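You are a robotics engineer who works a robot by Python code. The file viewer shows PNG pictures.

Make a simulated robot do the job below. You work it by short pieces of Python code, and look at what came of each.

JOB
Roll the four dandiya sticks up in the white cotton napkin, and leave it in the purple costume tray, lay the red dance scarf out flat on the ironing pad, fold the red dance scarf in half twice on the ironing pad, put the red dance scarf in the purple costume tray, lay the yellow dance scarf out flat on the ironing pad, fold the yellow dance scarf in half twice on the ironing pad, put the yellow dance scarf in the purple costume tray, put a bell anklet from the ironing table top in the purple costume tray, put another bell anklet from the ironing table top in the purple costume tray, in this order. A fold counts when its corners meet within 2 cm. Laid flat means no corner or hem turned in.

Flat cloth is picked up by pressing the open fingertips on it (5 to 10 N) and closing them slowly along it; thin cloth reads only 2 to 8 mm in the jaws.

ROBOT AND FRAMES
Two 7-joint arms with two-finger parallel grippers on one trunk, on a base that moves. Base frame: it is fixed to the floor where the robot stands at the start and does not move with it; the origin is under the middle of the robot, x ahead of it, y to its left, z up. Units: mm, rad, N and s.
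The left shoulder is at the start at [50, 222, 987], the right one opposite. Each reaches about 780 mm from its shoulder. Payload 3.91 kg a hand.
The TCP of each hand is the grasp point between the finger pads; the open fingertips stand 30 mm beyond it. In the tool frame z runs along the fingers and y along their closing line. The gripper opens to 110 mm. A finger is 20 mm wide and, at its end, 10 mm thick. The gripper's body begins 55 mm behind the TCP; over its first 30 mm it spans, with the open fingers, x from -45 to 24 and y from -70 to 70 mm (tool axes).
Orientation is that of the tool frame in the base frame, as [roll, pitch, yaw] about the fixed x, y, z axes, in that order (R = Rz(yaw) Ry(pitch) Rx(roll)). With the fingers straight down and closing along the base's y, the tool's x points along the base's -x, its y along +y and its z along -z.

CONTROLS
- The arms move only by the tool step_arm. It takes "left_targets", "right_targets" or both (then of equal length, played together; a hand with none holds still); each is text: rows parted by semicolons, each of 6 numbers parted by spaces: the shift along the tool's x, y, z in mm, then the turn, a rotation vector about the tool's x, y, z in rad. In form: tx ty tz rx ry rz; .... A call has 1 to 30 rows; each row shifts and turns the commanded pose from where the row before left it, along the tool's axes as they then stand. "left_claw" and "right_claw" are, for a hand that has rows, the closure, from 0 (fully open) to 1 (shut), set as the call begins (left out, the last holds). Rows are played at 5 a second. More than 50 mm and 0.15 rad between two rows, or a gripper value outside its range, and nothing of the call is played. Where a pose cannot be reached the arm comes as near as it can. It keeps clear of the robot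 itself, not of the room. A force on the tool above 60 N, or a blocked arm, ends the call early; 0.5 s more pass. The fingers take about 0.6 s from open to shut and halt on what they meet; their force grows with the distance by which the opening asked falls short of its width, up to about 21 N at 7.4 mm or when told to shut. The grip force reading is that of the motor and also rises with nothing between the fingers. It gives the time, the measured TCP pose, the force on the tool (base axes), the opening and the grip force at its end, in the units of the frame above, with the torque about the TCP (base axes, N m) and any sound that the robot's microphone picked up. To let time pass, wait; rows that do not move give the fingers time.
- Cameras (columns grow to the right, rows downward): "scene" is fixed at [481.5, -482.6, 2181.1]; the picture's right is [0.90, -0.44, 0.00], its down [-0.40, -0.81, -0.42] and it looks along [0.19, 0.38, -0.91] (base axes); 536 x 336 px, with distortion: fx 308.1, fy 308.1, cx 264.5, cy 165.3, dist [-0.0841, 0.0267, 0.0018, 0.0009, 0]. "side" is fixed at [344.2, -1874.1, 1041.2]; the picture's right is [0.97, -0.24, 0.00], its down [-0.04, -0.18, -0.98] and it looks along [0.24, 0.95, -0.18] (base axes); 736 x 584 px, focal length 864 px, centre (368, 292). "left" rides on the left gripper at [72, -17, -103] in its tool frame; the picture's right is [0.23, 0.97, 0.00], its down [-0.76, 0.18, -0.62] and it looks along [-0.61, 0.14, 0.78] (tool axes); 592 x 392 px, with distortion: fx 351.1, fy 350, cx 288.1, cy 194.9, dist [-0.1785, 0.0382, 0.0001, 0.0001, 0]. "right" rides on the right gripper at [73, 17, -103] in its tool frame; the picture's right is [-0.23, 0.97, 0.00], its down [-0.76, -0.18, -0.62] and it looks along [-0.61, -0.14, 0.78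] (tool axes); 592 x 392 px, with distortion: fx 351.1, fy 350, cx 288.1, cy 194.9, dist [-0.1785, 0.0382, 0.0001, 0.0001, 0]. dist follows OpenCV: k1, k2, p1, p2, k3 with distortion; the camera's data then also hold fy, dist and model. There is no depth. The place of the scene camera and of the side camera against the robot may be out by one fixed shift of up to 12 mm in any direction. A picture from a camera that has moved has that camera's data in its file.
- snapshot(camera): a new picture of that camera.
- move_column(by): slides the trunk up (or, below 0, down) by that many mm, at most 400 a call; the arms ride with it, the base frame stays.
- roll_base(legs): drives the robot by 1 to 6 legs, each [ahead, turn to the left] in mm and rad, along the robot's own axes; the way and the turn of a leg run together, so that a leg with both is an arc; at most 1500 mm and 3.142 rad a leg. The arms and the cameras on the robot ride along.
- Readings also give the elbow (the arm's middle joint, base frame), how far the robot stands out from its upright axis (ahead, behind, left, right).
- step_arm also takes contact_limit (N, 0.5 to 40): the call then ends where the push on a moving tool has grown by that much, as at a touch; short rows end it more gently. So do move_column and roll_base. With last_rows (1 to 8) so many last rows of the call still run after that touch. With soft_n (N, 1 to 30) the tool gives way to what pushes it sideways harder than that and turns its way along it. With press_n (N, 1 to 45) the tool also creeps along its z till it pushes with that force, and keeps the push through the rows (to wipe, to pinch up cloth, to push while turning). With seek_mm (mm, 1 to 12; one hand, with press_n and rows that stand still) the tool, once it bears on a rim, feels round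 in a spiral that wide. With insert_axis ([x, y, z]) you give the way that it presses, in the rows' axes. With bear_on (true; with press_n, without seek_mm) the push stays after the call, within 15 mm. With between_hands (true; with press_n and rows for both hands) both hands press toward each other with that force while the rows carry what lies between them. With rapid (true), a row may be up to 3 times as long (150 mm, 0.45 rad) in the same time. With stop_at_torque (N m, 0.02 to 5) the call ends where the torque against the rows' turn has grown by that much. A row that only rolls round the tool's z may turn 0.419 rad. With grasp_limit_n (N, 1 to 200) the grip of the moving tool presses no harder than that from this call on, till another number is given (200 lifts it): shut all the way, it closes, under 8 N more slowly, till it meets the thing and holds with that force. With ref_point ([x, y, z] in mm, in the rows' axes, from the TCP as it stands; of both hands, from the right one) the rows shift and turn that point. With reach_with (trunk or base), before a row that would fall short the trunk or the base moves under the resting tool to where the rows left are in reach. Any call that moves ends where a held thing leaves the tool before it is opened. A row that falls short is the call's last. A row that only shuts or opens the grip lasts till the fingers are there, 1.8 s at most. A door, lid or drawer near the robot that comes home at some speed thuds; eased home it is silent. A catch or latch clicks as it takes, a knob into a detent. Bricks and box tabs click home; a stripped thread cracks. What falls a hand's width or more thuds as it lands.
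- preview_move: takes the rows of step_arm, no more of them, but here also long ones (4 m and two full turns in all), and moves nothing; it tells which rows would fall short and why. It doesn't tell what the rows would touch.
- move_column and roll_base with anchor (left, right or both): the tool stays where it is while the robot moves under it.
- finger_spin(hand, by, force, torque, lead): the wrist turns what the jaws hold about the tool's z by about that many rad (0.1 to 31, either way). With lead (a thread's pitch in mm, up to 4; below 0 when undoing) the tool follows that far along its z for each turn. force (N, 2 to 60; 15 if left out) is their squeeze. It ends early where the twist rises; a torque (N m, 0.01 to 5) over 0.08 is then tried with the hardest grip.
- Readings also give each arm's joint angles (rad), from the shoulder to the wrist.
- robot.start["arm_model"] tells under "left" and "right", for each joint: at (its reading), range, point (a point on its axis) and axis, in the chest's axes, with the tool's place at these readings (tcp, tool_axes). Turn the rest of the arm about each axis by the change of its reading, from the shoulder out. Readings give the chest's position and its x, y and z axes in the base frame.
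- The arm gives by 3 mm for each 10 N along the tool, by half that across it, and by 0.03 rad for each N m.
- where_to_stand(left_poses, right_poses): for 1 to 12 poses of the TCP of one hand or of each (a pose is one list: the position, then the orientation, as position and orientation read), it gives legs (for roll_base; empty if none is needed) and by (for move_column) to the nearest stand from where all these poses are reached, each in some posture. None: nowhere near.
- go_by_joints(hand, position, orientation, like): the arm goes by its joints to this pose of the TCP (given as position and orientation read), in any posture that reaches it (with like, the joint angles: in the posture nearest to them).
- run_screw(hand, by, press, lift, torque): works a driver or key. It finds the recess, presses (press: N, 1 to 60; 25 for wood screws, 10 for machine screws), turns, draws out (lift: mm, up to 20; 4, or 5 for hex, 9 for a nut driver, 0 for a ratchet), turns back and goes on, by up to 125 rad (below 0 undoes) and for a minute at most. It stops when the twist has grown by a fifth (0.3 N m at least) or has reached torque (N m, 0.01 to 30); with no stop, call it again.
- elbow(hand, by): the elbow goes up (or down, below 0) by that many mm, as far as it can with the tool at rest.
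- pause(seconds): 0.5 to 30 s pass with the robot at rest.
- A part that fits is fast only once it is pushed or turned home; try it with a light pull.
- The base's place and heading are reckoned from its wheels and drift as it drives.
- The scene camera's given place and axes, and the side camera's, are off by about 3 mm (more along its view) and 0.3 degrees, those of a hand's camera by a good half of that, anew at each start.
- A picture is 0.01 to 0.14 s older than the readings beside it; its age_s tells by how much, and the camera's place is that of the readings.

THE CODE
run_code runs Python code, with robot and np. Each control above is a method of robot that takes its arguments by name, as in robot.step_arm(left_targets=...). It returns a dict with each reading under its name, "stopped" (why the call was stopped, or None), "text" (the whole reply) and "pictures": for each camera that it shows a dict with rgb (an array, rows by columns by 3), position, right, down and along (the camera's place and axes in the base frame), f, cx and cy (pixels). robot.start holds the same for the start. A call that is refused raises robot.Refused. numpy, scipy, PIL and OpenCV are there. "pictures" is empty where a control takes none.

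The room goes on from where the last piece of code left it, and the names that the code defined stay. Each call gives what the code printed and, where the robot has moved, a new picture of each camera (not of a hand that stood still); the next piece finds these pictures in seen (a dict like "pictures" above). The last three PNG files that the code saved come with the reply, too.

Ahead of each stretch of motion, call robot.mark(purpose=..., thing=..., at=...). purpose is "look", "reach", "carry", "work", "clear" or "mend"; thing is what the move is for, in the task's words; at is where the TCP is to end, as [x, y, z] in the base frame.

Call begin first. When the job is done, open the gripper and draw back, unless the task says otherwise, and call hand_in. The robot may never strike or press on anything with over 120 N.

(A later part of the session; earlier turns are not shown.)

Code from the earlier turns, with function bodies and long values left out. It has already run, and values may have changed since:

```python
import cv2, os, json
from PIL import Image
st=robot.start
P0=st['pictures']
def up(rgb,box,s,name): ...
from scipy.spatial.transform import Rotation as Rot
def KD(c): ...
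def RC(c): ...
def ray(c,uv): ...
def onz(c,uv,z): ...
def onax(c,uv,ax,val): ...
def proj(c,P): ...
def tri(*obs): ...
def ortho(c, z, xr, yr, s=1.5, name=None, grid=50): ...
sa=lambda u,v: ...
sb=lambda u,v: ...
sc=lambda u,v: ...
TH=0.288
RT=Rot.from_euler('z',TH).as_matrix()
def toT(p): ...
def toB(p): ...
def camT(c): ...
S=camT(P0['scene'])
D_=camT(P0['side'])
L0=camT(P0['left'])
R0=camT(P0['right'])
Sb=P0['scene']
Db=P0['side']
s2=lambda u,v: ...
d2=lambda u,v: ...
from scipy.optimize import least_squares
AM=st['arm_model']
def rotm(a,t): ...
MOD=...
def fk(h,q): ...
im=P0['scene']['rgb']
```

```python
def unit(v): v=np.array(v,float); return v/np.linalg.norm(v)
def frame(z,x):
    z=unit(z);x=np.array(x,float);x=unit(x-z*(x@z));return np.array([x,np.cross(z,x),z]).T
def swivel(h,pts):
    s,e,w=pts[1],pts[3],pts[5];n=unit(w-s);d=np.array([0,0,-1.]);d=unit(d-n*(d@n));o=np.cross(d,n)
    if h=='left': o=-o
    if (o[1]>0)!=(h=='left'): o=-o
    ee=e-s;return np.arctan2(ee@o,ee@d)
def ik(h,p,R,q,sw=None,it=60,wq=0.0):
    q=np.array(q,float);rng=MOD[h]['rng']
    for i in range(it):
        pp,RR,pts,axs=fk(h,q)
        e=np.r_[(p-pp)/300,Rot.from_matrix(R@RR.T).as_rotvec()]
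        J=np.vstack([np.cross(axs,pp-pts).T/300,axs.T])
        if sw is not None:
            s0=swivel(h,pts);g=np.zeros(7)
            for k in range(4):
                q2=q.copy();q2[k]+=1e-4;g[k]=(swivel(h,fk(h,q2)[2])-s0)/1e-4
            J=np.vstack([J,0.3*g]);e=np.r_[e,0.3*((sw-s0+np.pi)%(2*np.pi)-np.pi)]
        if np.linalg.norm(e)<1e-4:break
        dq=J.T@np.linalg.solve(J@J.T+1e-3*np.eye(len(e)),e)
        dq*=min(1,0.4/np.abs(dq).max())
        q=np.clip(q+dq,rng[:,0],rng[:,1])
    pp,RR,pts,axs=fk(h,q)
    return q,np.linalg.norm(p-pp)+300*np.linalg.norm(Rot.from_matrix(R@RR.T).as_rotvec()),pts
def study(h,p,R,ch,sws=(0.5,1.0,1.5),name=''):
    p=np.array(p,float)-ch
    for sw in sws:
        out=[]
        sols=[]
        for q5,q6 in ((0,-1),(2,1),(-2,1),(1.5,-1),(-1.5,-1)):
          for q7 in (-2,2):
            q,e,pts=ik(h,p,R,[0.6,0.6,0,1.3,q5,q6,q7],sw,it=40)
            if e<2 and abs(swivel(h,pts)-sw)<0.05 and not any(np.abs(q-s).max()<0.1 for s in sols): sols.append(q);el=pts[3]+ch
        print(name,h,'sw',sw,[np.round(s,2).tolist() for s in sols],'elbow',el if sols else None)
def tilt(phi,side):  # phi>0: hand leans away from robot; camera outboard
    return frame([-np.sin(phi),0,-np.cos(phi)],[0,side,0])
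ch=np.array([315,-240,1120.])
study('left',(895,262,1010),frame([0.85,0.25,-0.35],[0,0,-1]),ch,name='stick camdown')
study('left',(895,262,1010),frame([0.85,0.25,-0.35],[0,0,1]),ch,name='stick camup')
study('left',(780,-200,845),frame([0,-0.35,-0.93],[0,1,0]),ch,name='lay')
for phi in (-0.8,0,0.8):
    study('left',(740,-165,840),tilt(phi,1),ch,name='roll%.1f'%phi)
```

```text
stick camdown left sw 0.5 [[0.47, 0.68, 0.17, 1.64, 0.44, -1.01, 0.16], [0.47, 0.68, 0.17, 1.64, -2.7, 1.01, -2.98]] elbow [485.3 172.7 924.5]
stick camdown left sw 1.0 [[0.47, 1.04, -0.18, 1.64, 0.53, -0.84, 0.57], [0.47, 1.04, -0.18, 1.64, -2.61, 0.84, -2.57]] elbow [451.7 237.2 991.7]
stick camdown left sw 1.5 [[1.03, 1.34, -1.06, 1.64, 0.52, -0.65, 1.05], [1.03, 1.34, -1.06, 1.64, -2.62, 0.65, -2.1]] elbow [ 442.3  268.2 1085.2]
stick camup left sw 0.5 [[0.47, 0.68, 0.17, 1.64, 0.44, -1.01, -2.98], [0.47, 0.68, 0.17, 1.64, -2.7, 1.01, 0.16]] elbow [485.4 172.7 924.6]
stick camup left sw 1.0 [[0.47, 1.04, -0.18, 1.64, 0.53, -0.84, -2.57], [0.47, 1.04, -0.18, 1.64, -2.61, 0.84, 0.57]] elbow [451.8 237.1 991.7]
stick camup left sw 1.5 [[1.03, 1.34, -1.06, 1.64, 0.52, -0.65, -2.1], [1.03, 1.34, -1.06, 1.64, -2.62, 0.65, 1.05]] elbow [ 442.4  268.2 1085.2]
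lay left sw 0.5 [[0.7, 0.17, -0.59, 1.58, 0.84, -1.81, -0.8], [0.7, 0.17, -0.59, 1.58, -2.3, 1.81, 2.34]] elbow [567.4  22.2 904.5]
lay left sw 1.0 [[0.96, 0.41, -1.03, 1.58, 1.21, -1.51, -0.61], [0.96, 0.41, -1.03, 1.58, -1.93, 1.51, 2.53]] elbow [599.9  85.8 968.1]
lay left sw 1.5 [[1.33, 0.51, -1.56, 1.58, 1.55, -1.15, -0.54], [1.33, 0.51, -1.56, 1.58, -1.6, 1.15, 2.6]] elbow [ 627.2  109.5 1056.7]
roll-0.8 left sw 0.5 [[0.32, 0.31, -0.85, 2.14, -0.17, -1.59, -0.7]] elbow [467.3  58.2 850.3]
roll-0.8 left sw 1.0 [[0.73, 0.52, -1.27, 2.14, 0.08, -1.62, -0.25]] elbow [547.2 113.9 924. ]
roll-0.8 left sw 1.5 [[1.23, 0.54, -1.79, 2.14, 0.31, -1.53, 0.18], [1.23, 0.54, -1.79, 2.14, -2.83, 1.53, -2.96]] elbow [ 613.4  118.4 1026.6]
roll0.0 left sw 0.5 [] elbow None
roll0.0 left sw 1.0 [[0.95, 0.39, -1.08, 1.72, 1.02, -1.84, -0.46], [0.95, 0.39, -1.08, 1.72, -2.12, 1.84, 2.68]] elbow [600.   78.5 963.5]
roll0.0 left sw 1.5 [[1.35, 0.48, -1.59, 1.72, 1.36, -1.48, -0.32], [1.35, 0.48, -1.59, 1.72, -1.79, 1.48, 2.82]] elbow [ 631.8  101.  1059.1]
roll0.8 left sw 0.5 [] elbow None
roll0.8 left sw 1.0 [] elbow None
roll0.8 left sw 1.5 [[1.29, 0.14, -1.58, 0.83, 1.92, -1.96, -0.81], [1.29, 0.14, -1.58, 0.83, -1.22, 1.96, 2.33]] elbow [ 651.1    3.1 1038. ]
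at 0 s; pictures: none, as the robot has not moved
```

```python
LAST={}
def upd(r):
    LAST.update({k:v for k,v in r.items() if k!='pictures'}); return r
upd(st)
def pose(h,r=None):
    r=r or LAST
    return toT(r[h+'_position']),RT.T@Rot.from_euler('xyz',r[h+'_orientation']).as_matrix()
def mark(purpose,thing,atT): robot.mark(purpose=purpose,thing=thing,at=[float(x) for x in toB(atT)])
mark('reach','dandiya sticks',pose('left')[0]+[0,0,130])
r=upd(robot.move_column(by=130));print(r['text'])
```

```text
time: 2.1
left_position: [369.6, 424.0, 1261.1]
left_orientation: [3.138, 0.0, 3.14]
left_force: [1.0, -0.7, 0.7]
left_moment: [0.12, 0.31, -0.32]
left_width: 110.0
left_grip_force: 0.1
left_joint angles: [-0.134, 2.464, 0.278, 1.211, 2.409, -1.887, -0.024]
left_elbow: [101.0, 404.0, 1348.0]
right_position: [340.8, 15.5, 1313.8]
right_orientation: [-3.14, 0.002, 3.142]
right_force: [-1.7, -0.2, -1.5]
right_moment: [0.04, -0.13, -0.09]
right_width: 110.0
right_grip_force: 0.0
right_joint angles: [2.829, -0.113, -2.276, 0.949, -0.178, 1.899, -2.339]
right_elbow: [153.0, -174.0, 1393.0]
trunk travel left (down, up): [-359.0, 123.0]
robot x, y, heading: [2.3, 1.5, 0.006]
stands out: [410.0, 290.0, 490.0, 290.0]
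chest position: [0.1, 0.0, 1116.8]
chest axes: [[1.0, 0.0, -0.0002], [0.0, 1.0, 0.0], [0.0002, 0.0, 1.0]]
at 2 s; pictures: scene, right, left, side
```

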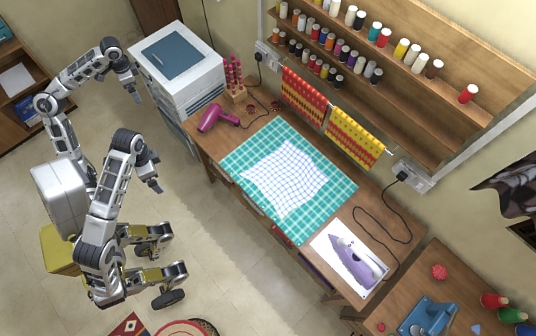

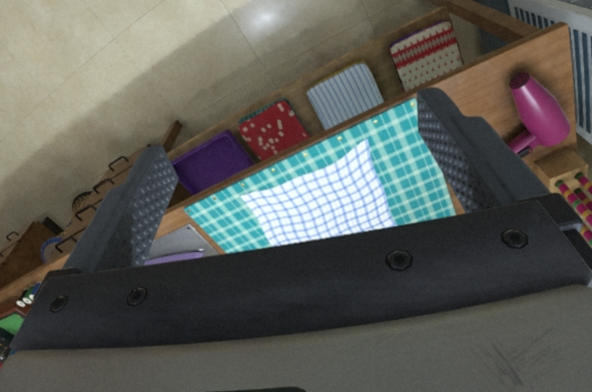

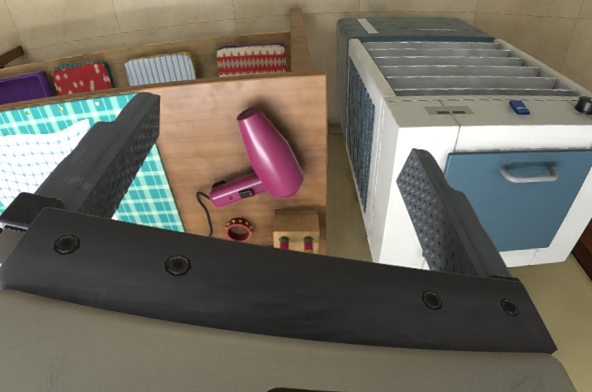

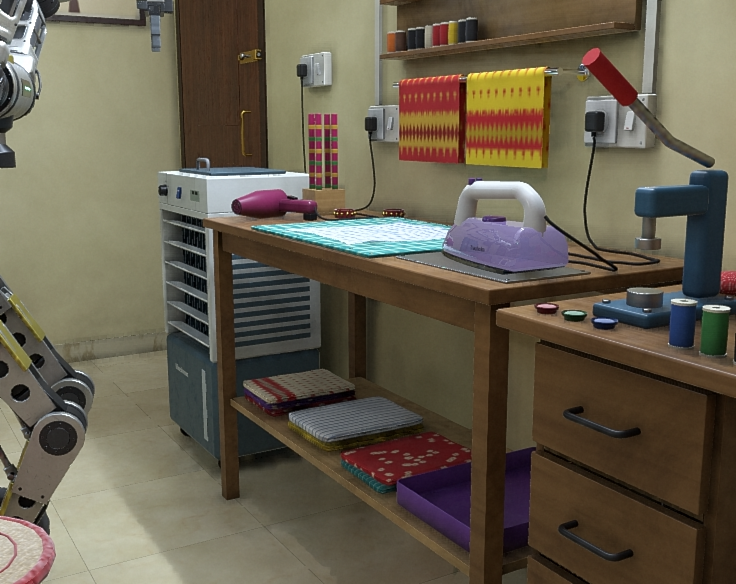

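```python
def baseT():
    x,y,h=LAST['robot x, y, heading'];p=toT([x,y,0]);return np.array([p[0],p[1],h-TH])
def simlegs(b,legs):
    x,y,h=b
    for d,t in legs:
        c=d*np.sinc(t/2/np.pi);x+=c*np.cos(h+t/2);y+=c*np.sin(h+t/2);h+=t
    return np.array([x,y,h])
b=baseT();goal=np.array([345,-245,0])
mk=lambda p:[[70,p[0]],[p[1],0],[70,p[2]]]
s=least_squares(lambda p:(simlegs(b,mk(p))-goal)*[1,1,300],[-0.4,280,0.7]).x
legs=[[float(a),float(c)] for a,c in mk(s)];print(legs)
mark('reach','dandiya sticks',(715,180,1261))
r=upd(robot.roll_base(legs=legs));print(r['text']);print(baseT(),baseT()[2]*1000)
```

```text
[[70.0, -0.4330682103616283], [287.640901977154, 0.0], [70.0, 0.7150682103616283]]
time: 7.6
left_position: [646.4, 358.8, 1261.8]
left_orientation: [3.138, 0.0, -2.88]
left_force: [-0.3, 0.5, -0.7]
left_moment: [-0.13, -0.13, 0.05]
left_width: 110.0
left_grip_force: 0.0
left_joint angles: [-0.136, 2.466, 0.281, 1.208, 2.409, -1.888, -0.024]
left_elbow: [392.0, 270.0, 1348.0]
right_position: [724.6, -42.8, 1314.0]
right_orientation: [-3.14, 0.002, -2.878]
right_force: [-0.8, -0.5, -0.5]
right_moment: [0.11, -0.07, -0.09]
right_width: 110.0
right_grip_force: 0.1
right_joint angles: [2.827, -0.113, -2.272, 0.948, -0.18, 1.899, -2.337]
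right_elbow: [593.0, -274.0, 1392.0]
trunk travel left (down, up): [-359.0, 124.0]
robot x, y, heading: [402.1, -146.3, 0.265]
stands out: [420.0, 290.0, 490.0, 290.0]
chest position: [400.0, -146.7, 1116.9]
chest axes: [[0.9654, 0.2608, 0.0], [-0.2608, 0.9654, -0.0002], [0.0, 0.0002, 1.0]]
[ 344.  -254.5   -0. ] -22.999999999999964
at 8 s; pictures: scene, right, left, side
```

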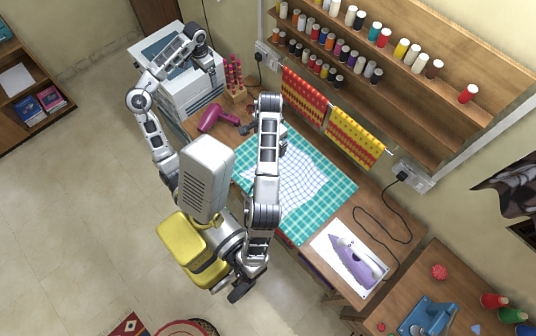

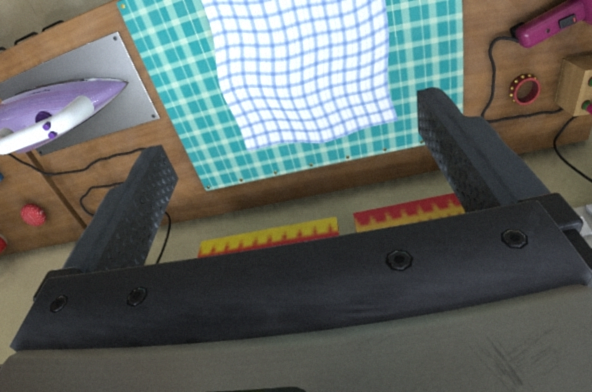

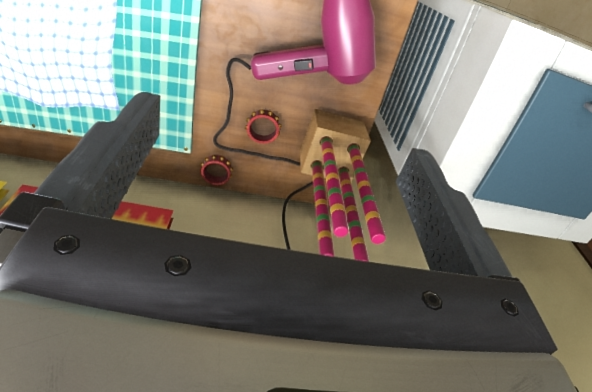

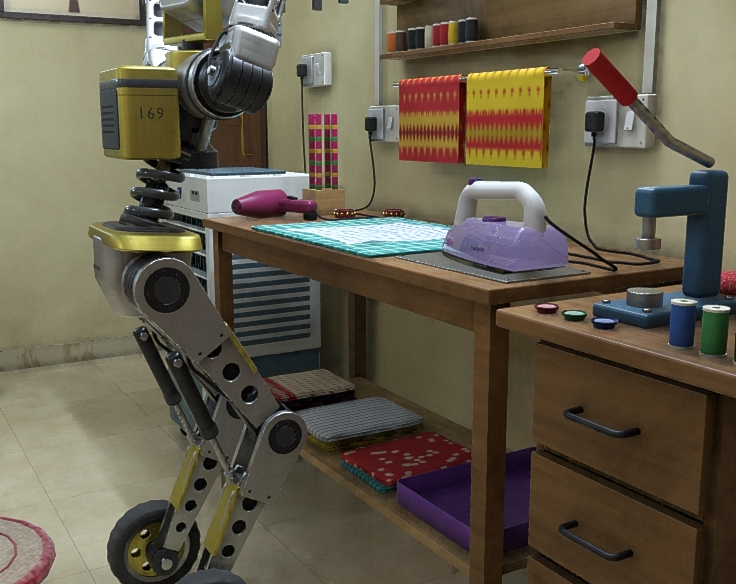

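```python
P1={k:camT(v) for k,v in seen.items()}
L1,R1=P1['left'],P1['right']
a=ortho(R1,810,(650,1150),(-700,400),s=1.2);b=ortho(L1,810,(650,1150),(-700,400),s=1.2)
Image.fromarray(np.vstack([a,b])).save('a.png')
up(L1['rgb'],(170,80,420,280),5,'b.png')
```

```text
at 8 s; pictures: a.png, b.png
```

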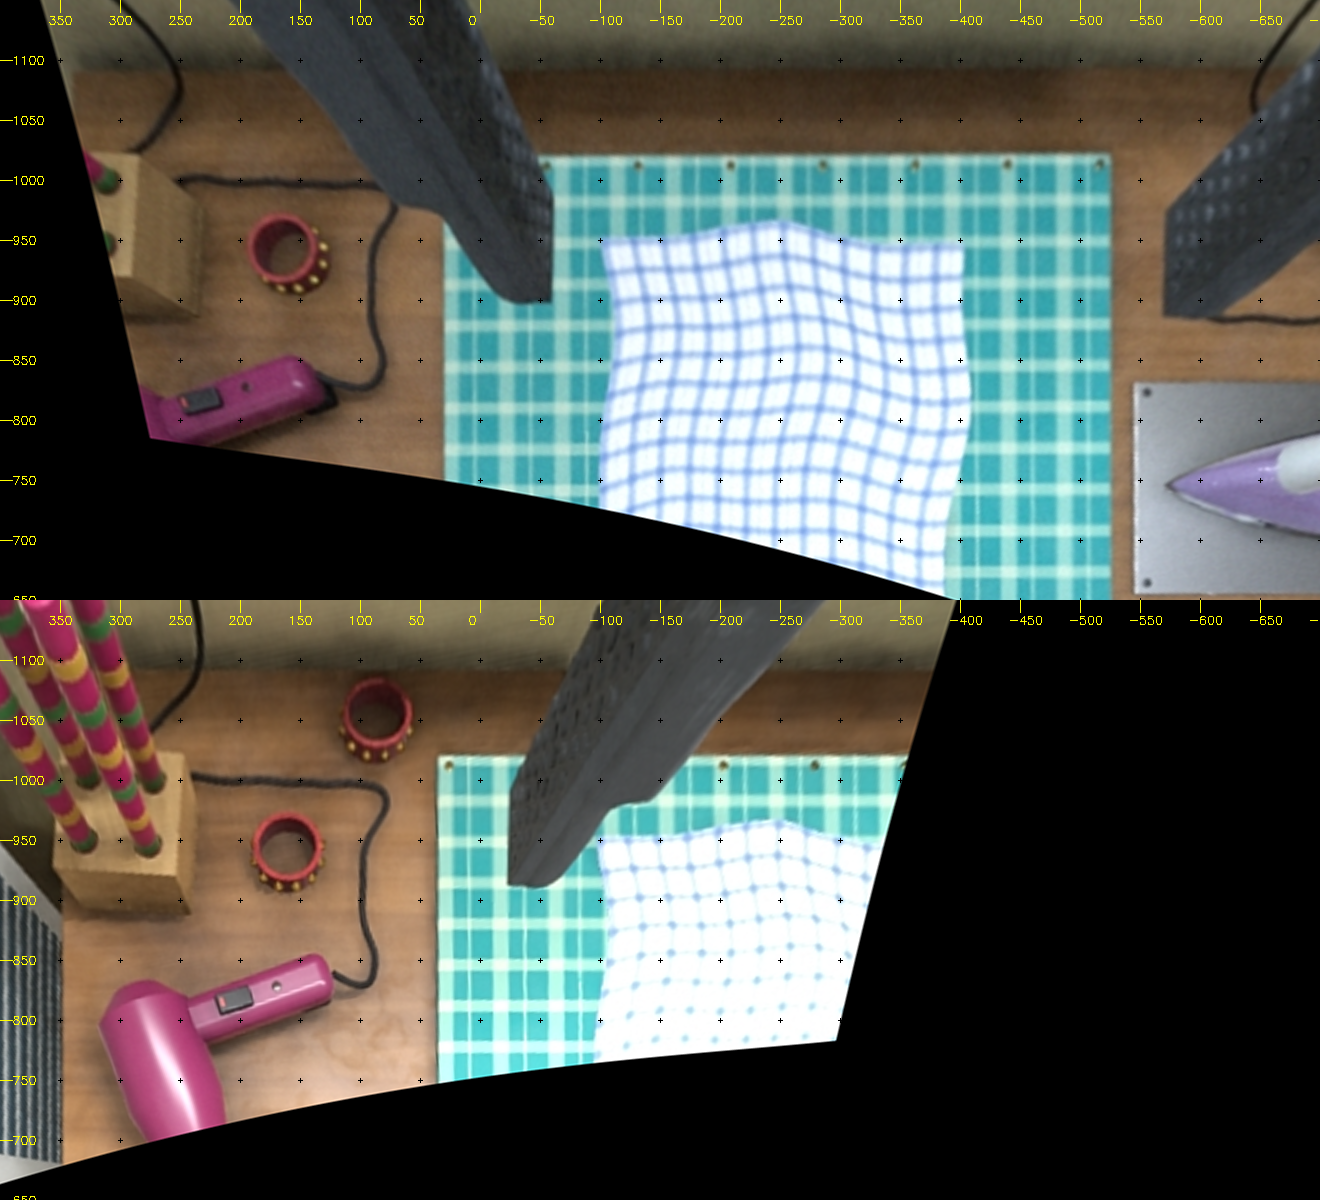

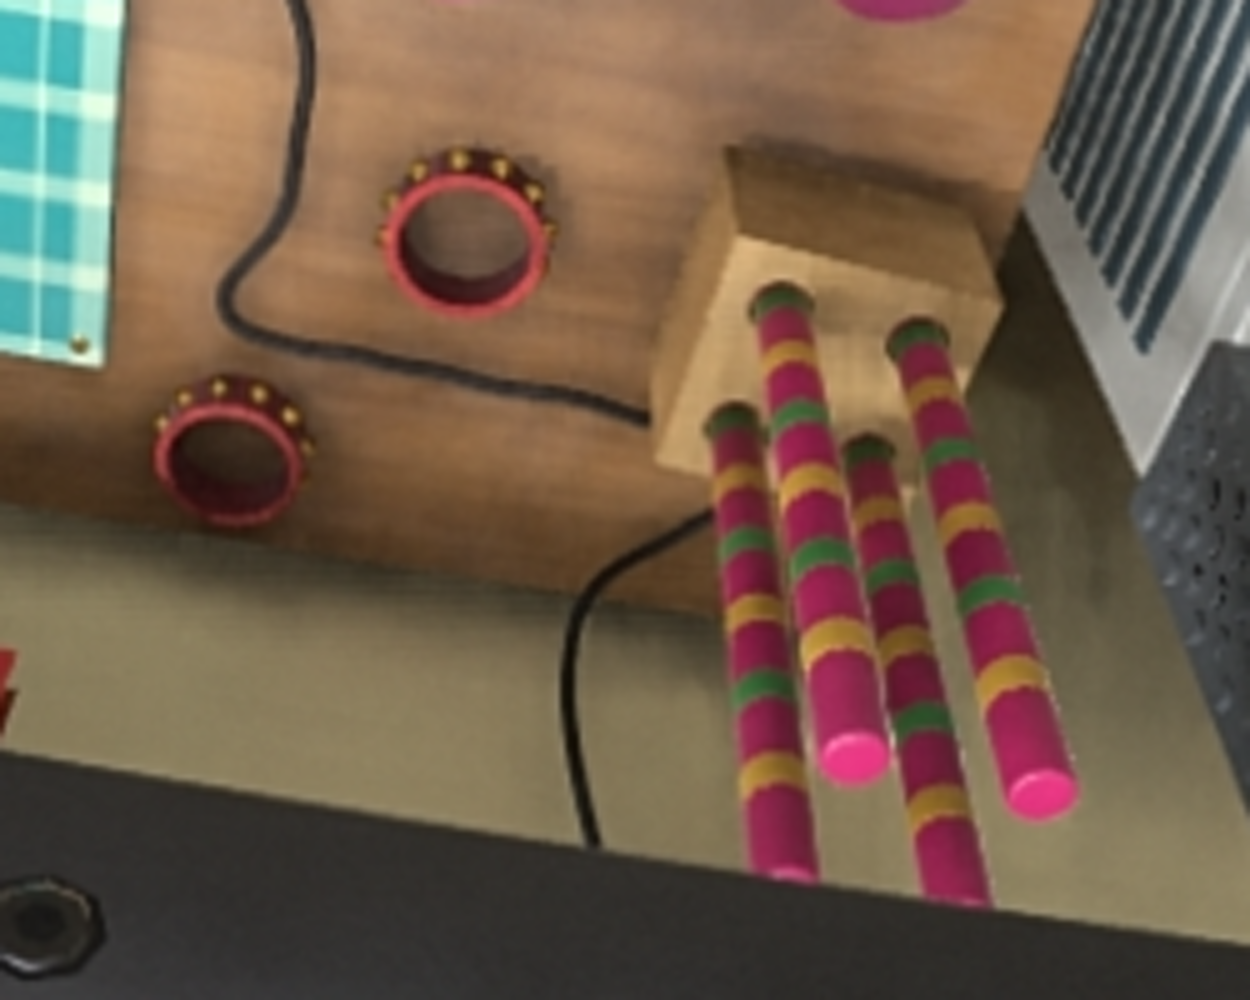

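```python
lb=lambda u,v:(170+(u+.5)/5-.5,80+(v+.5)/5-.5)
for n,hole,top in [('FR',(782,309),(855,758)),('FL',(917,342),(1041,794)),('BR',(735,425),(783,885)),('BL',(870,457),None)]:
    print(n,onz(L1,lb(*hole),873), onz(L1,lb(*top),1081) if top else None)
print('dia',np.linalg.norm(onz(L1,lb(820,757),1081)-onz(L1,lb(890,759),1081)))
print('ank',onz(L1,lb(467,246),825),onz(L1,lb(230,465),825), np.linalg.norm(onz(L1,lb(386,240),825)-onz(L1,lb(548,252),825)))
# ortho pixel -> camera pixel
def o2c(c,px,z=810,xr=1150,yr=400,s=1.2): return tuple(proj(c,[xr-px[1]/s,yr-px[0]/s,z])[0])
for n,a,b in [('napBL',(602,239),(598,838-600)),('peak',(780,220),(779,819-600)),('tack',(731,165),(724,765-600)),('tack2',(823,164),(815,764-600))]:
    print(n,tri((R1,o2c(R1,a)),(L1,o2c(L1,b))))
up(R1['rgb'],(150,0,500,270),4,'b.png')
```

```text
FR [912.9 262.4 873. ] [ 910.6  260.1 1081. ]
FL [915.5 309.  873. ] [ 913.5  306.7 1081. ]
BR [959.4 258.8 873. ] [ 955.5  255.8 1081. ]
BL [962.7 307.3 873. ] None
dia 16.099639040303078
ank [936.3 161.2 825. ] [1045.    88.2  825. ] 55.825721870001395
napBL (array([ 954.1, -100.6,  804.8]), [0.3, 0.3])
peak (array([ 967.9, -250.1,  808.5]), [0.4, 0.4])
tack (array([1018.3, -208.9,  801.2]), [0.0, 0.0])
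tack2 (array([1019.9, -286.8,  800.1]), [0.0, 0.0])
at 8 s; pictures: b.png
```

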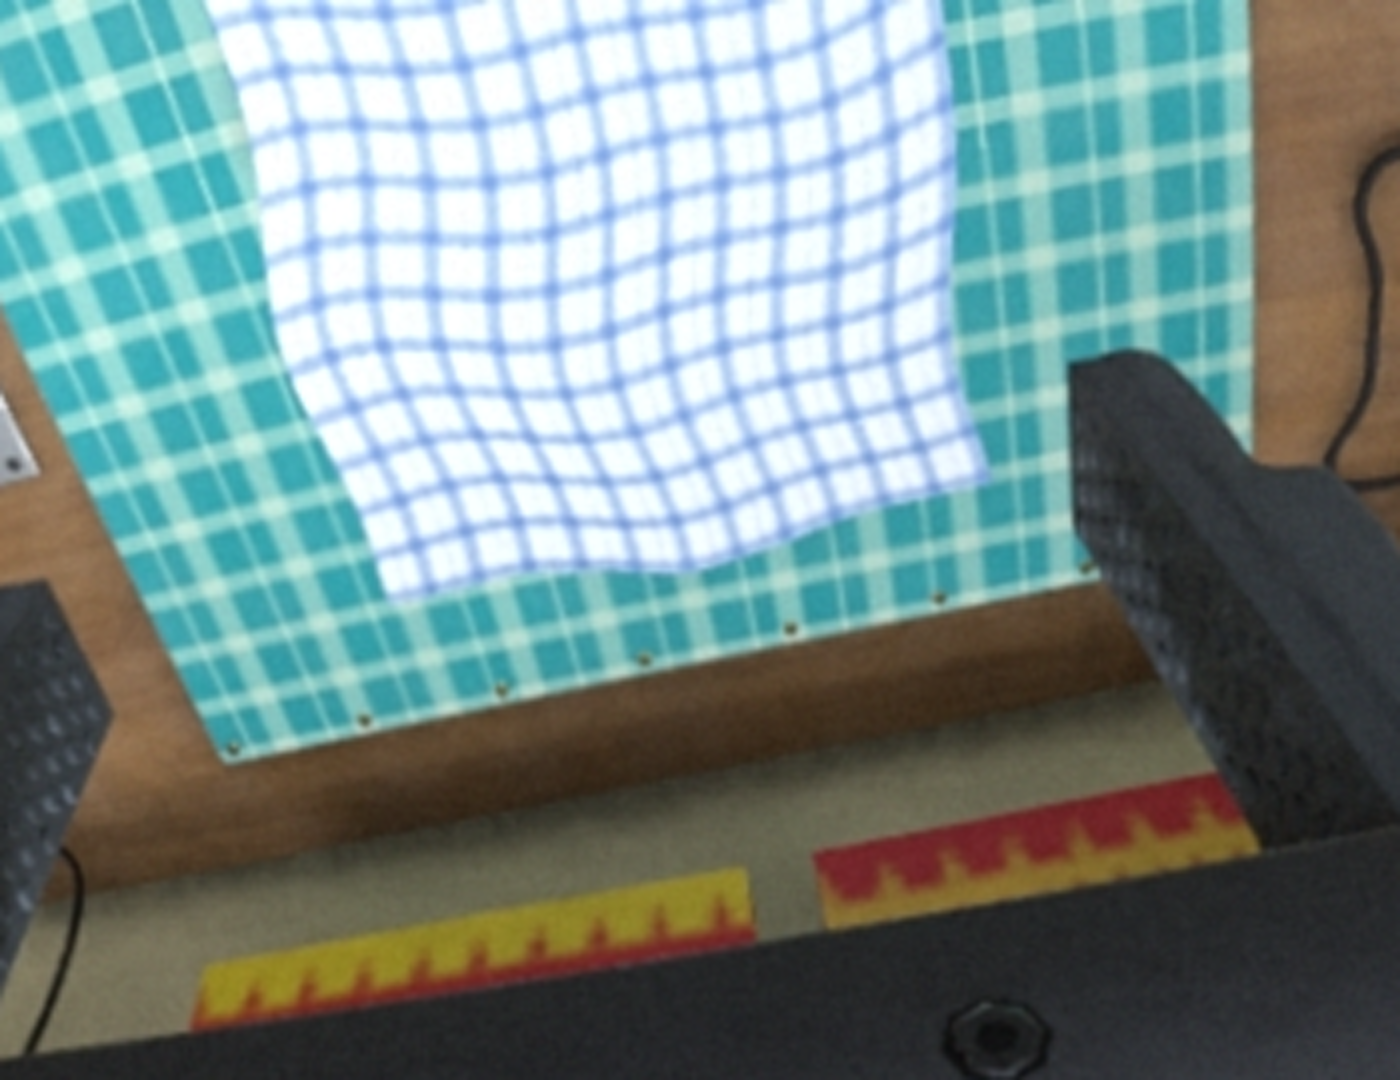

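```python
from scipy.spatial.transform import Slerp
def chestT():
    return toT(LAST['chest position']),RT.T@np.array(LAST['chest axes']).T
def toC(p,R,ch=None):
    c,Rc=ch or chestT();return Rc.T@(np.array(p,float)-c),Rc.T@R
def fkT(h,q,ch=None):
    c,Rc=ch or chestT();p,R,pts,axs=fk(h,q);return Rc@p+c,Rc@R,pts@Rc.T+c
def qnow(h): return np.array(LAST[h+'_joint angles'])
def eul(R): return [float(x) for x in Rot.from_matrix(RT@R).as_euler('xyz')]
def rvec(R0,R1): return Rot.from_matrix(R0.T@R1).as_rotvec()
def torows(start,poses):
    p0,R0=start;out=[]
    for p,R in poses:
        out.append(np.r_[R0.T@(np.array(p,float)-p0),rvec(R0,R)]);p0,R0=np.array(p,float),R
    return out
def txt(rows): return '; '.join(' '.join(['%.2f'%x for x in r[:3]]+['%.5f'%x for x in r[3:]]) for r in rows)
def dense(wps,m=40):
    P=[];Q=[]
    for (p0,R0),(p1,R1) in zip(wps[:-1],wps[1:]):
        p0=np.array(p0,float);p1=np.array(p1,float);w=rvec(R0,R1)
        for t in np.arange(m)/m: P.append(p0+(p1-p0)*t);Q.append(R0@Rot.from_rotvec(w*t).as_matrix())
    P.append(np.array(wps[-1][0],float));Q.append(wps[-1][1]);return np.array(P),Q
def paths(W,step=45,ang=0.135,n=None,ease=True):
    # W: {hand:[(p,R),...]} with equal numbers of waypoints, first = start; same timing for both
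    Dn={h:dense(w) for h,w in W.items()}
    ds=0
    for P,Q in Dn.values():
        d=np.maximum(np.linalg.norm(np.diff(P,axis=0),axis=1)/step,np.array([np.linalg.norm(rvec(a,b)) for a,b in zip(Q[:-1],Q[1:])])/ang);ds=np.maximum(ds,d)
    s=np.r_[0,np.cumsum(ds+1e-9)];L=s[-1]
    if n is None:
        if ease and L>1.5:
            k=int(np.ceil(L-1.0));w=np.r_[0.65,np.ones(k),0.4]
        else: w=np.ones(max(1,int(np.ceil(L))))
    else: w=np.ones(n)
    tt=np.cumsum(w)/w.sum()*L;out={}
    for h,(P,Q) in Dn.items():
        o=[]
        for t in tt:
            f=np.interp(t,s,np.arange(len(s)));i=min(int(f),len(s)-2);f-=i
            o.append((P[i]+(P[i+1]-P[i])*f,Q[i]@Rot.from_rotvec(rvec(Q[i],Q[i+1])*f).as_matrix()))
        out[h]=o
    return out
def brief(r):
    s='t=%.1f stop=%s'%(r['time'],r['stopped'])
    for h in('left','right'):
        p,R=pose(h,r);s+='\n %s p%s z%s x%s F%s w%.1f g%.1f q%s el%s'%(h[0],p,np.round(R[:,2],2).tolist(),np.round(R[:,0],2).tolist(),toT(r[h+'_force']),r[h+'_width'],r[h+'_grip_force'],np.round(r[h+'_joint angles'],2).tolist(),toT(r[h+'_elbow']))
    known=('time','left_','right_','trunk','robot x','stands','chest')
    ex=[l for l in r['text'].split('\n') if not l.startswith(known)]
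    print(s+'\n chest z %.0f '%r['chest position'][2]+' | '.join(ex))
def claw(w): return float(np.clip(1-w/110,0,1))
def play(PP,lw=None,rw=None,hold=0,quiet=False,preview=False,start=None,**kw):
    R_={h:torows((start or {}).get(h) or pose(h),p)+[np.zeros(6)]*hold for h,p in PP.items()}
    N=len(next(iter(R_.values())))
    if preview:
        r=robot.preview_move(**{h+'_targets':txt(x[:30]) for h,x in R_.items()});print(N,'rows:',r['text']);return r
    k=int(np.ceil(N/30));m=int(np.ceil(N/k))
    for i in range(0,N,m):
        a={h+'_targets':txt(x[i:i+m]) for h,x in R_.items()}
        if lw is not None:a['left_claw']=claw(lw)
        if rw is not None:a['right_claw']=claw(rw)
        r=upd(robot.step_arm(**a,**kw))
        if r['stopped']:break
    if not quiet or r['stopped']: brief(r)
    return r
def go(left=None,right=None,step=45,ang=0.135,n=None,ease=True,**kw):
    W={h:[pose(h)]+list(w) for h,w in(('left',left),('right',right)) if w is not None}
    return play(paths(W,step,ang,n,ease),**kw)
def grip(lw=None,rw=None,rows=1,quiet=False,**kw):
    a={}
    for h,w in(('left',lw),('right',rw)):
        if w is not None:a[h+'_targets']=txt([np.zeros(6)]*rows);a[h+'_claw']=claw(w)
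    r=upd(robot.step_arm(**a,**kw))
    if not quiet:brief(r)
    return r
def snap(c):
    r=robot.snapshot(camera=c);return camT(r['pictures'][c])
def jointgo(h,p,R,like):
    r=upd(robot.go_by_joints(hand=h,position=[float(x) for x in toB(p)],orientation=eul(R),like=[float(x) for x in like]));brief(r);return r
STK={'FR':np.array([914,263.]),'FL':np.array([917,310.]),'BR':np.array([960,259.]),'BL':np.array([963,307.])}
def stickR(yaw,pitch=0.17): return frame([np.cos(yaw)*np.cos(pitch),np.sin(yaw)*np.cos(pitch),-np.sin(pitch)],[0,0,-1])
Rs=stickR(0.12)
pg=np.r_[STK['FR'],990]-Rs[:,2]*21
pv=pg-Rs[:,2]*90
q,e,pts=ik('left',*toC(pv,Rs),[0.6,1.1,-0.5,1.7,0.5,-0.8,0.7],1.3);print(np.round(q,2).tolist(),e)
for t in np.linspace(0,1,9):
    p,R,pts=fkT('left',qnow('left')*(1-t)+q*t);print(p,'tip',p+R[:,2]*30,'elbow',pts[3],'wrist',pts[5])
go(left=[(pv,Rs)],preview=True)
```

```text
[-0.73, 1.1, 0.76, 2.0, 0.56, -0.36, 0.69] 0.019124087616710236
[ 721.8  160.2 1262.1] tip [ 721.8  160.3 1232.1] elbow [ 452.6  147.3 1347.7] wrist [ 721.4  159.7 1452.1]
[ 759.8  200.1 1196. ] tip [ 762.6  202.2 1166.2] elbow [ 463.2  183.7 1310.6] wrist [ 742.2  187.4 1384.8]
[ 791.8  230.  1134.3] tip [ 798.2  233.6 1105.2] elbow [ 466.8  214.2 1268.1] wrist [ 751.   207.1 1318.4]
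[ 817.6  249.7 1081. ] tip [ 828.5  254.4 1053.5] elbow [ 462.6  238.  1222.1] wrist [ 748.8  220.2 1255.7]
[ 836.4  260.3 1039.8] tip [ 852.1  265.4 1014.7] elbow [ 450.4  254.4 1175. ] wrist [ 736.9  228.1 1198.4]
[ 846.2  264.  1012.6] tip [866.6 269.1 991.2] elbow [ 430.2  262.9 1128.8] wrist [ 716.6  232.1 1147.9]
[845.  263.  999.8] tip [869.6 267.7 983.2] elbow [ 403.   263.3 1085.6] wrist [ 689.4  233.  1104.6]
[831.5 258.4 999.7] tip [859.1 262.6 988.7] elbow [ 369.8  255.5 1047.4] wrist [ 656.6  231.4 1069. ]
[ 805.4  249.9 1008.8] tip [ 834.7  253.4 1003.7] elbow [ 332.2  239.7 1015.8] wrist [ 619.5  227.5 1040.9]
12 rows: every row is in reach
at 8 s; pictures: scene, side
```

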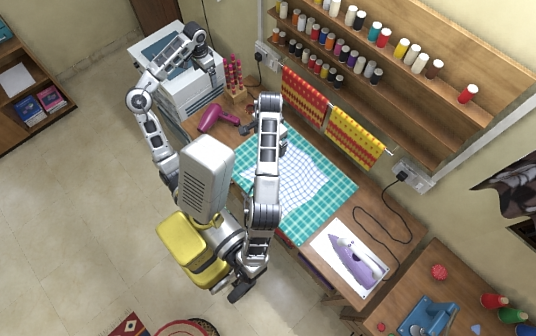

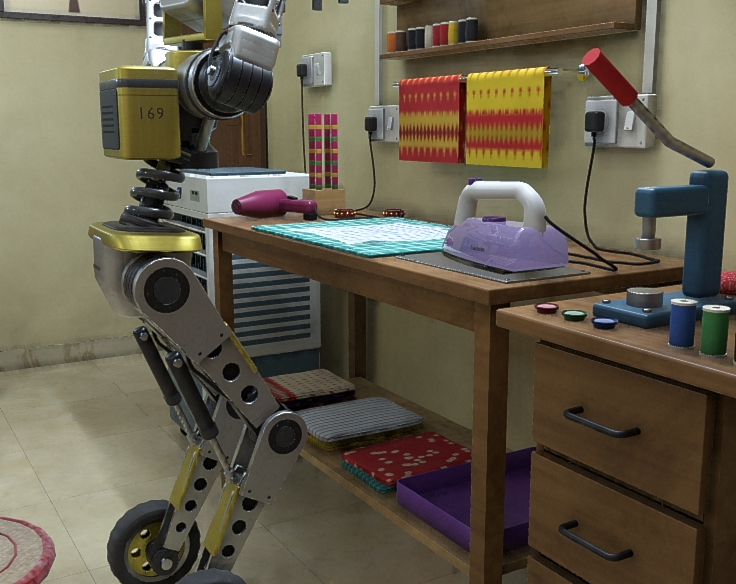

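```python
pv=pg-Rs[:,2]*60
mark('reach','dandiya stick',pg)
r=go(left=[(pv+[-25,-3,25],stickR(0.12,0.3)),(pv,Rs)],lw=34)
print(pv)
```

```text
t=10.5 stop=None
 l p[ 834.4  253.1 1003.8] z[0.98, 0.12, -0.17] x[-0.17, -0.02, -0.99] F[-1.5 -0.8  1.6] w34.0 g0.1 q[1.6, 1.74, -1.87, 1.9, -0.34, -0.31, 1.87] el[ 371.1  263.4 1111. ]
 r p[ 682.6 -247.1 1314.1] z[0.0, -0.0, -1.0] x[-1.0, 0.02, -0.0] F[-1.9  0.6 -0.4] w110.0 g0.1 q[2.83, -0.11, -2.27, 0.95, -0.18, 1.9, -2.34] el[ 490.5 -432.1 1393. ]
 chest z 1118 left joints allow a turn about the tool's z of: [6.283, -2.269]
[ 834.7  253.4 1003.7]
at 10 s; pictures: scene, left, side
```

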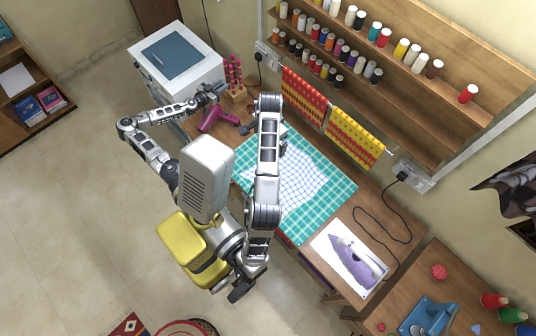

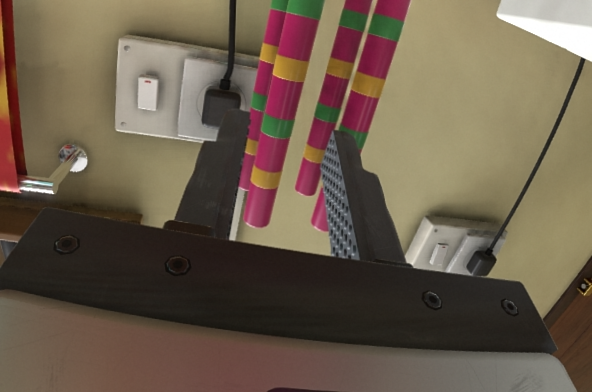

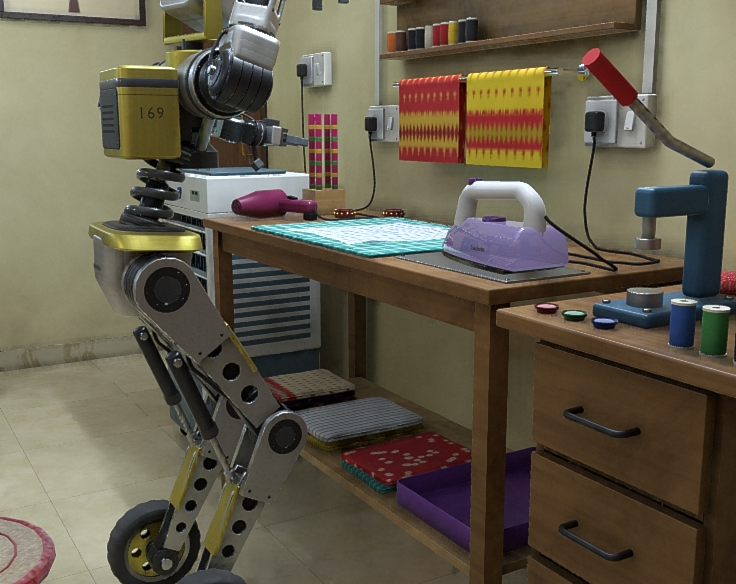

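```python
L2=camT(seen['left'])
def draw(c,lines,name,box=None,s=2,pts=None):
    H,W=c['rgb'].shape[:2];box=box or (0,0,W,H)
    im=cv2.resize(np.ascontiguousarray(c['rgb'][box[1]:box[3],box[0]:box[2]]),None,fx=s,fy=s,interpolation=cv2.INTER_CUBIC)
    f=lambda P:((proj(c,P)+0.5-np.array(box[:2]))*s).astype(np.int32)
    for a,b in lines:
        uv=f(np.linspace(a,b,20));cv2.polylines(im,[uv],False,(0,255,255),1)
    for p in (pts if pts is not None else []): cv2.drawMarker(im,tuple(int(x) for x in f(p)[0]),(0,255,0),cv2.MARKER_CROSS,9,1)
    if name: Image.fromarray(im).save(name)
    return im
def tips(h,r=None):
    p,R=pose(h,r);w=(r or LAST)[h+'_width']/2
    return [p+R@[a,b*w,30] for a in(-10,10) for b in(-1,1)]
draw(L2,[(np.r_[v,900],np.r_[v,1077]) for v in STK.values()],'a.png',(180,0,440,260),4,pts=tips('left'))
print(tri((L1,lb(855,758)),(L2,(257,221))))
print(tri((L1,lb(838,645)),(L2,(265.5,179))))
print(tri((L1,lb(823,562)),(L2,(277,128))))
print(tri((L1,lb(810,488)),(L2,(290,69))))
```

```text
(array([ 914.9,  261.7, 1076.3]), [0.3, 0.3])
(array([ 910. ,  260.2, 1042.3]), [0.1, 0.1])
(array([ 909.9,  260.1, 1009.5]), [0.1, 0.1])
(array([910.3, 260.1, 976.2]), [0.0, 0.0])
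at 10 s; pictures: a.png
```

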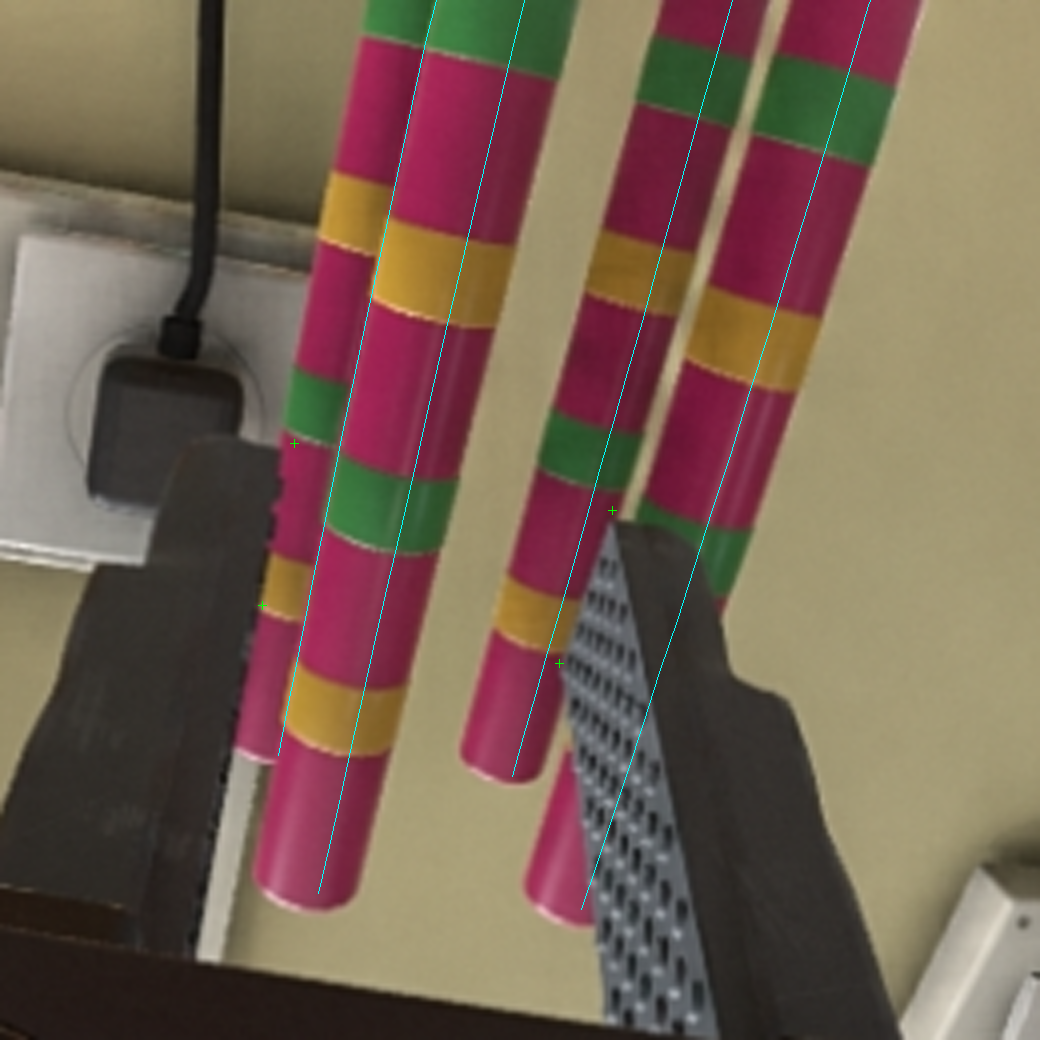

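```python
STK={'FR':np.array([916,261.8]),'FL':np.array([918.5,308.8]),'BR':np.array([961.5,257.5]),'BL':np.array([964,305.5])}
OFF=23.;ZG=985.
pg=np.r_[STK['FR'],ZG]-Rs[:,2]*OFF
go(left=[(pg,Rs)],step=30,quiet=True)
r=grip(lw=0)
mark('carry','dandiya stick',(802,-295,838))
r=go(left=[(pg+[0,0,88],Rs)],step=25)
```

```text
t=12.3 stop=None
 l p[893.2 259.6 988.5] z[0.98, 0.12, -0.17] x[-0.17, -0.03, -0.99] F[-1.   0.7  1.4] w16.8 g21.2 q[1.6, 1.53, -1.92, 1.67, -0.48, -0.31, 2.1] el[ 434.4  262.4 1112. ]
 r p[ 682.8 -247.  1314. ] z[0.0, -0.0, -1.0] x[-1.0, 0.02, -0.0] F[-1.9  0.3 -0.5] w110.0 g0.1 q[2.83, -0.11, -2.27, 0.95, -0.18, 1.9, -2.34] el[ 490.5 -432.1 1393. ]
 chest z 1118 left joints allow a turn about the tool's z of: [5.236, -0.873]
t=13.6 stop=None
 l p[ 893.2  258.1 1077.1] z[0.98, 0.12, -0.17] x[-0.16, -0.02, -0.99] F[-1.5  0.  -0.8] w16.8 g20.6 q[1.73, 1.59, -1.75, 1.73, 0.46, -0.32, 1.14] el[ 420.2  263.5 1116. ]
 r p[ 682.8 -247.  1314. ] z[0.0, -0.0, -1.0] x[-1.0, 0.02, -0.0] F[-2.   0.2 -0.3] w110.0 g0.0 q[2.83, -0.11, -2.27, 0.95, -0.18, 1.9, -2.34] el[ 490.5 -432.1 1393. ]
 chest z 1118 left joints allow a turn about the tool's z of: [4.014, -1.92]
at 14 s; pictures: scene, left, side
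```

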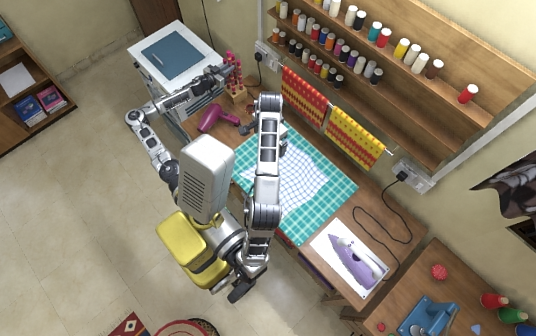

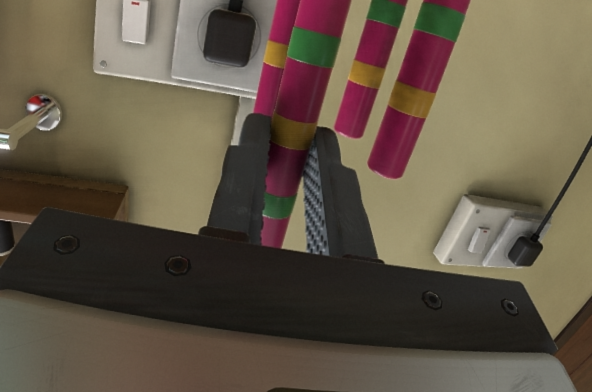

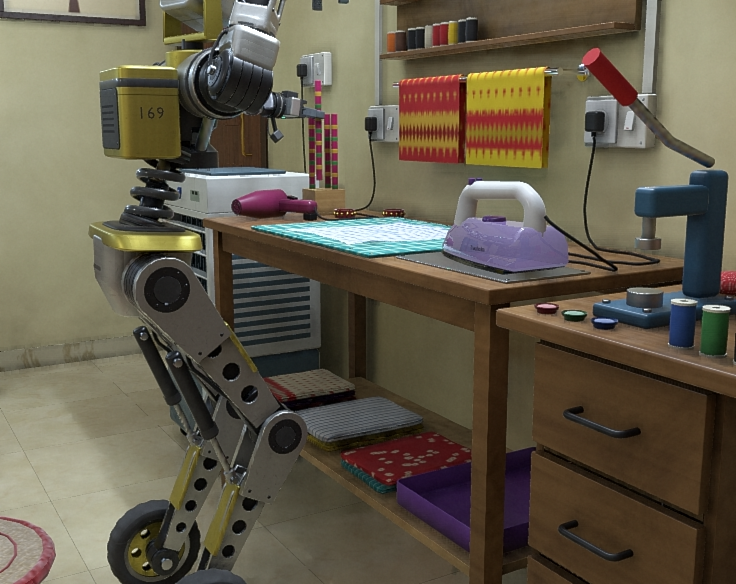

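```python
up(seen['side']['rgb'],(250,60,370,230),6,'a.png')
D1=camT(seen['side'])
def layR(phi,pitch=0.17):
    R=frame([0,np.sin(pitch),-np.cos(pitch)],[0,1,0]);return Rot.from_euler('y',phi).as_matrix()@R
def slerp(R0,R1,t): return R0@Rot.from_rotvec(rvec(R0,R1)*t).as_matrix()
Rl=layR(0);print(Rl[:,2],layR(-0.4)[:,2])
pl=np.array([802,-291,806+2+9.])-Rl[:,2]*OFF
p0,R0=pose('left')
W=[(p0+[-25,-70,5],slerp(R0,Rl,0.12)),(np.array([805,-120,1000]),slerp(R0,Rl,0.7)),(pl+[0,15,75],Rl),(pl+[0,0,20],Rl)]
PP=paths({'left':[(p0,R0)]+W})
sl=np.array([0,0,OFF]);ax=R0.T@np.array([0,0,1.])
for p,R in PP['left']: print(p,'foot',p+R@(sl-ax*175),'top',p+R@(sl+ax*91))
play(PP,preview=True)
```

```text
[ 0.   0.2 -1. ] [ 0.4  0.2 -0.9]
[ 885.1  235.5 1078.7] foot [898.9 245.3 899.3] top [ 912.   233.  1164.7]
[ 872.7  200.6 1081.2] foot [873.8 222.2 902.3] top [ 905.6  190.  1164.4]
[ 864.   167.7 1076.7] foot [853.5 202.  900. ] top [ 902.1  148.7 1156.1]
[ 857.5  136.  1068.2] foot [836.6 183.6 895.6] top [ 899.8  108.5 1142.9]
[ 851.   104.2 1059.7] foot [821.1 165.5 892.9] top [ 896.4   68.4 1128.8]
[ 844.5   72.5 1051.3] foot [807.2 147.7 891.8] top [ 891.9   28.4 1114. ]
[ 838.    40.7 1042.8] foot [795.  129.8 892.1] top [ 886.3  -11.1 1098.5]
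[ 831.5    9.  1034.4] foot [784.6 111.6 893.8] top [ 879.5  -50.2 1082.4]
[ 824.9  -22.8 1025.9] foot [776.1  92.9 896.6] top [ 871.6  -88.7 1066. ]
[ 818.4  -54.5 1017.4] foot [769.5  73.4 900.4] top [ 862.5 -126.4 1049.2]
[ 811.9  -86.3 1009. ] foot [764.8  53.1 904.9] top [ 852.3 -163.4 1032.3]
[ 805.4 -118.1 1000.5] foot [761.9  31.6 910. ] top [ 841.2 -199.4 1015.4]
[ 804.4 -149.9  984. ] foot [766.4   8.7 907.3] top [ 834.6 -234.6  990.6]
[ 803.8 -181.8  967. ] foot [773.  -15.7 904.2] top [ 827.6 -268.7  965.6]
[ 803.2 -213.6  950. ] foot [781.1 -41.6 901. ] top [ 819.8 -301.7  941. ]
[ 802.6 -245.5  933. ] foot [790.7 -69.2 897.4] top [ 811.3 -333.7  916.9]
[ 802.  -277.3  916. ] foot [801.6 -98.6 893.1] top [ 802.4 -364.6  893.5]
[ 802.  -290.3  876.3] foot [ 802.6 -111.5  854.4] top [ 801.7 -377.5  853.3]
[ 802.  -294.9  859.7] foot [ 802.6 -116.   837.7] top [ 801.7 -382.   836.6]
19 rows: every row is in reach
at 14 s; pictures: scene, side, a.png
```

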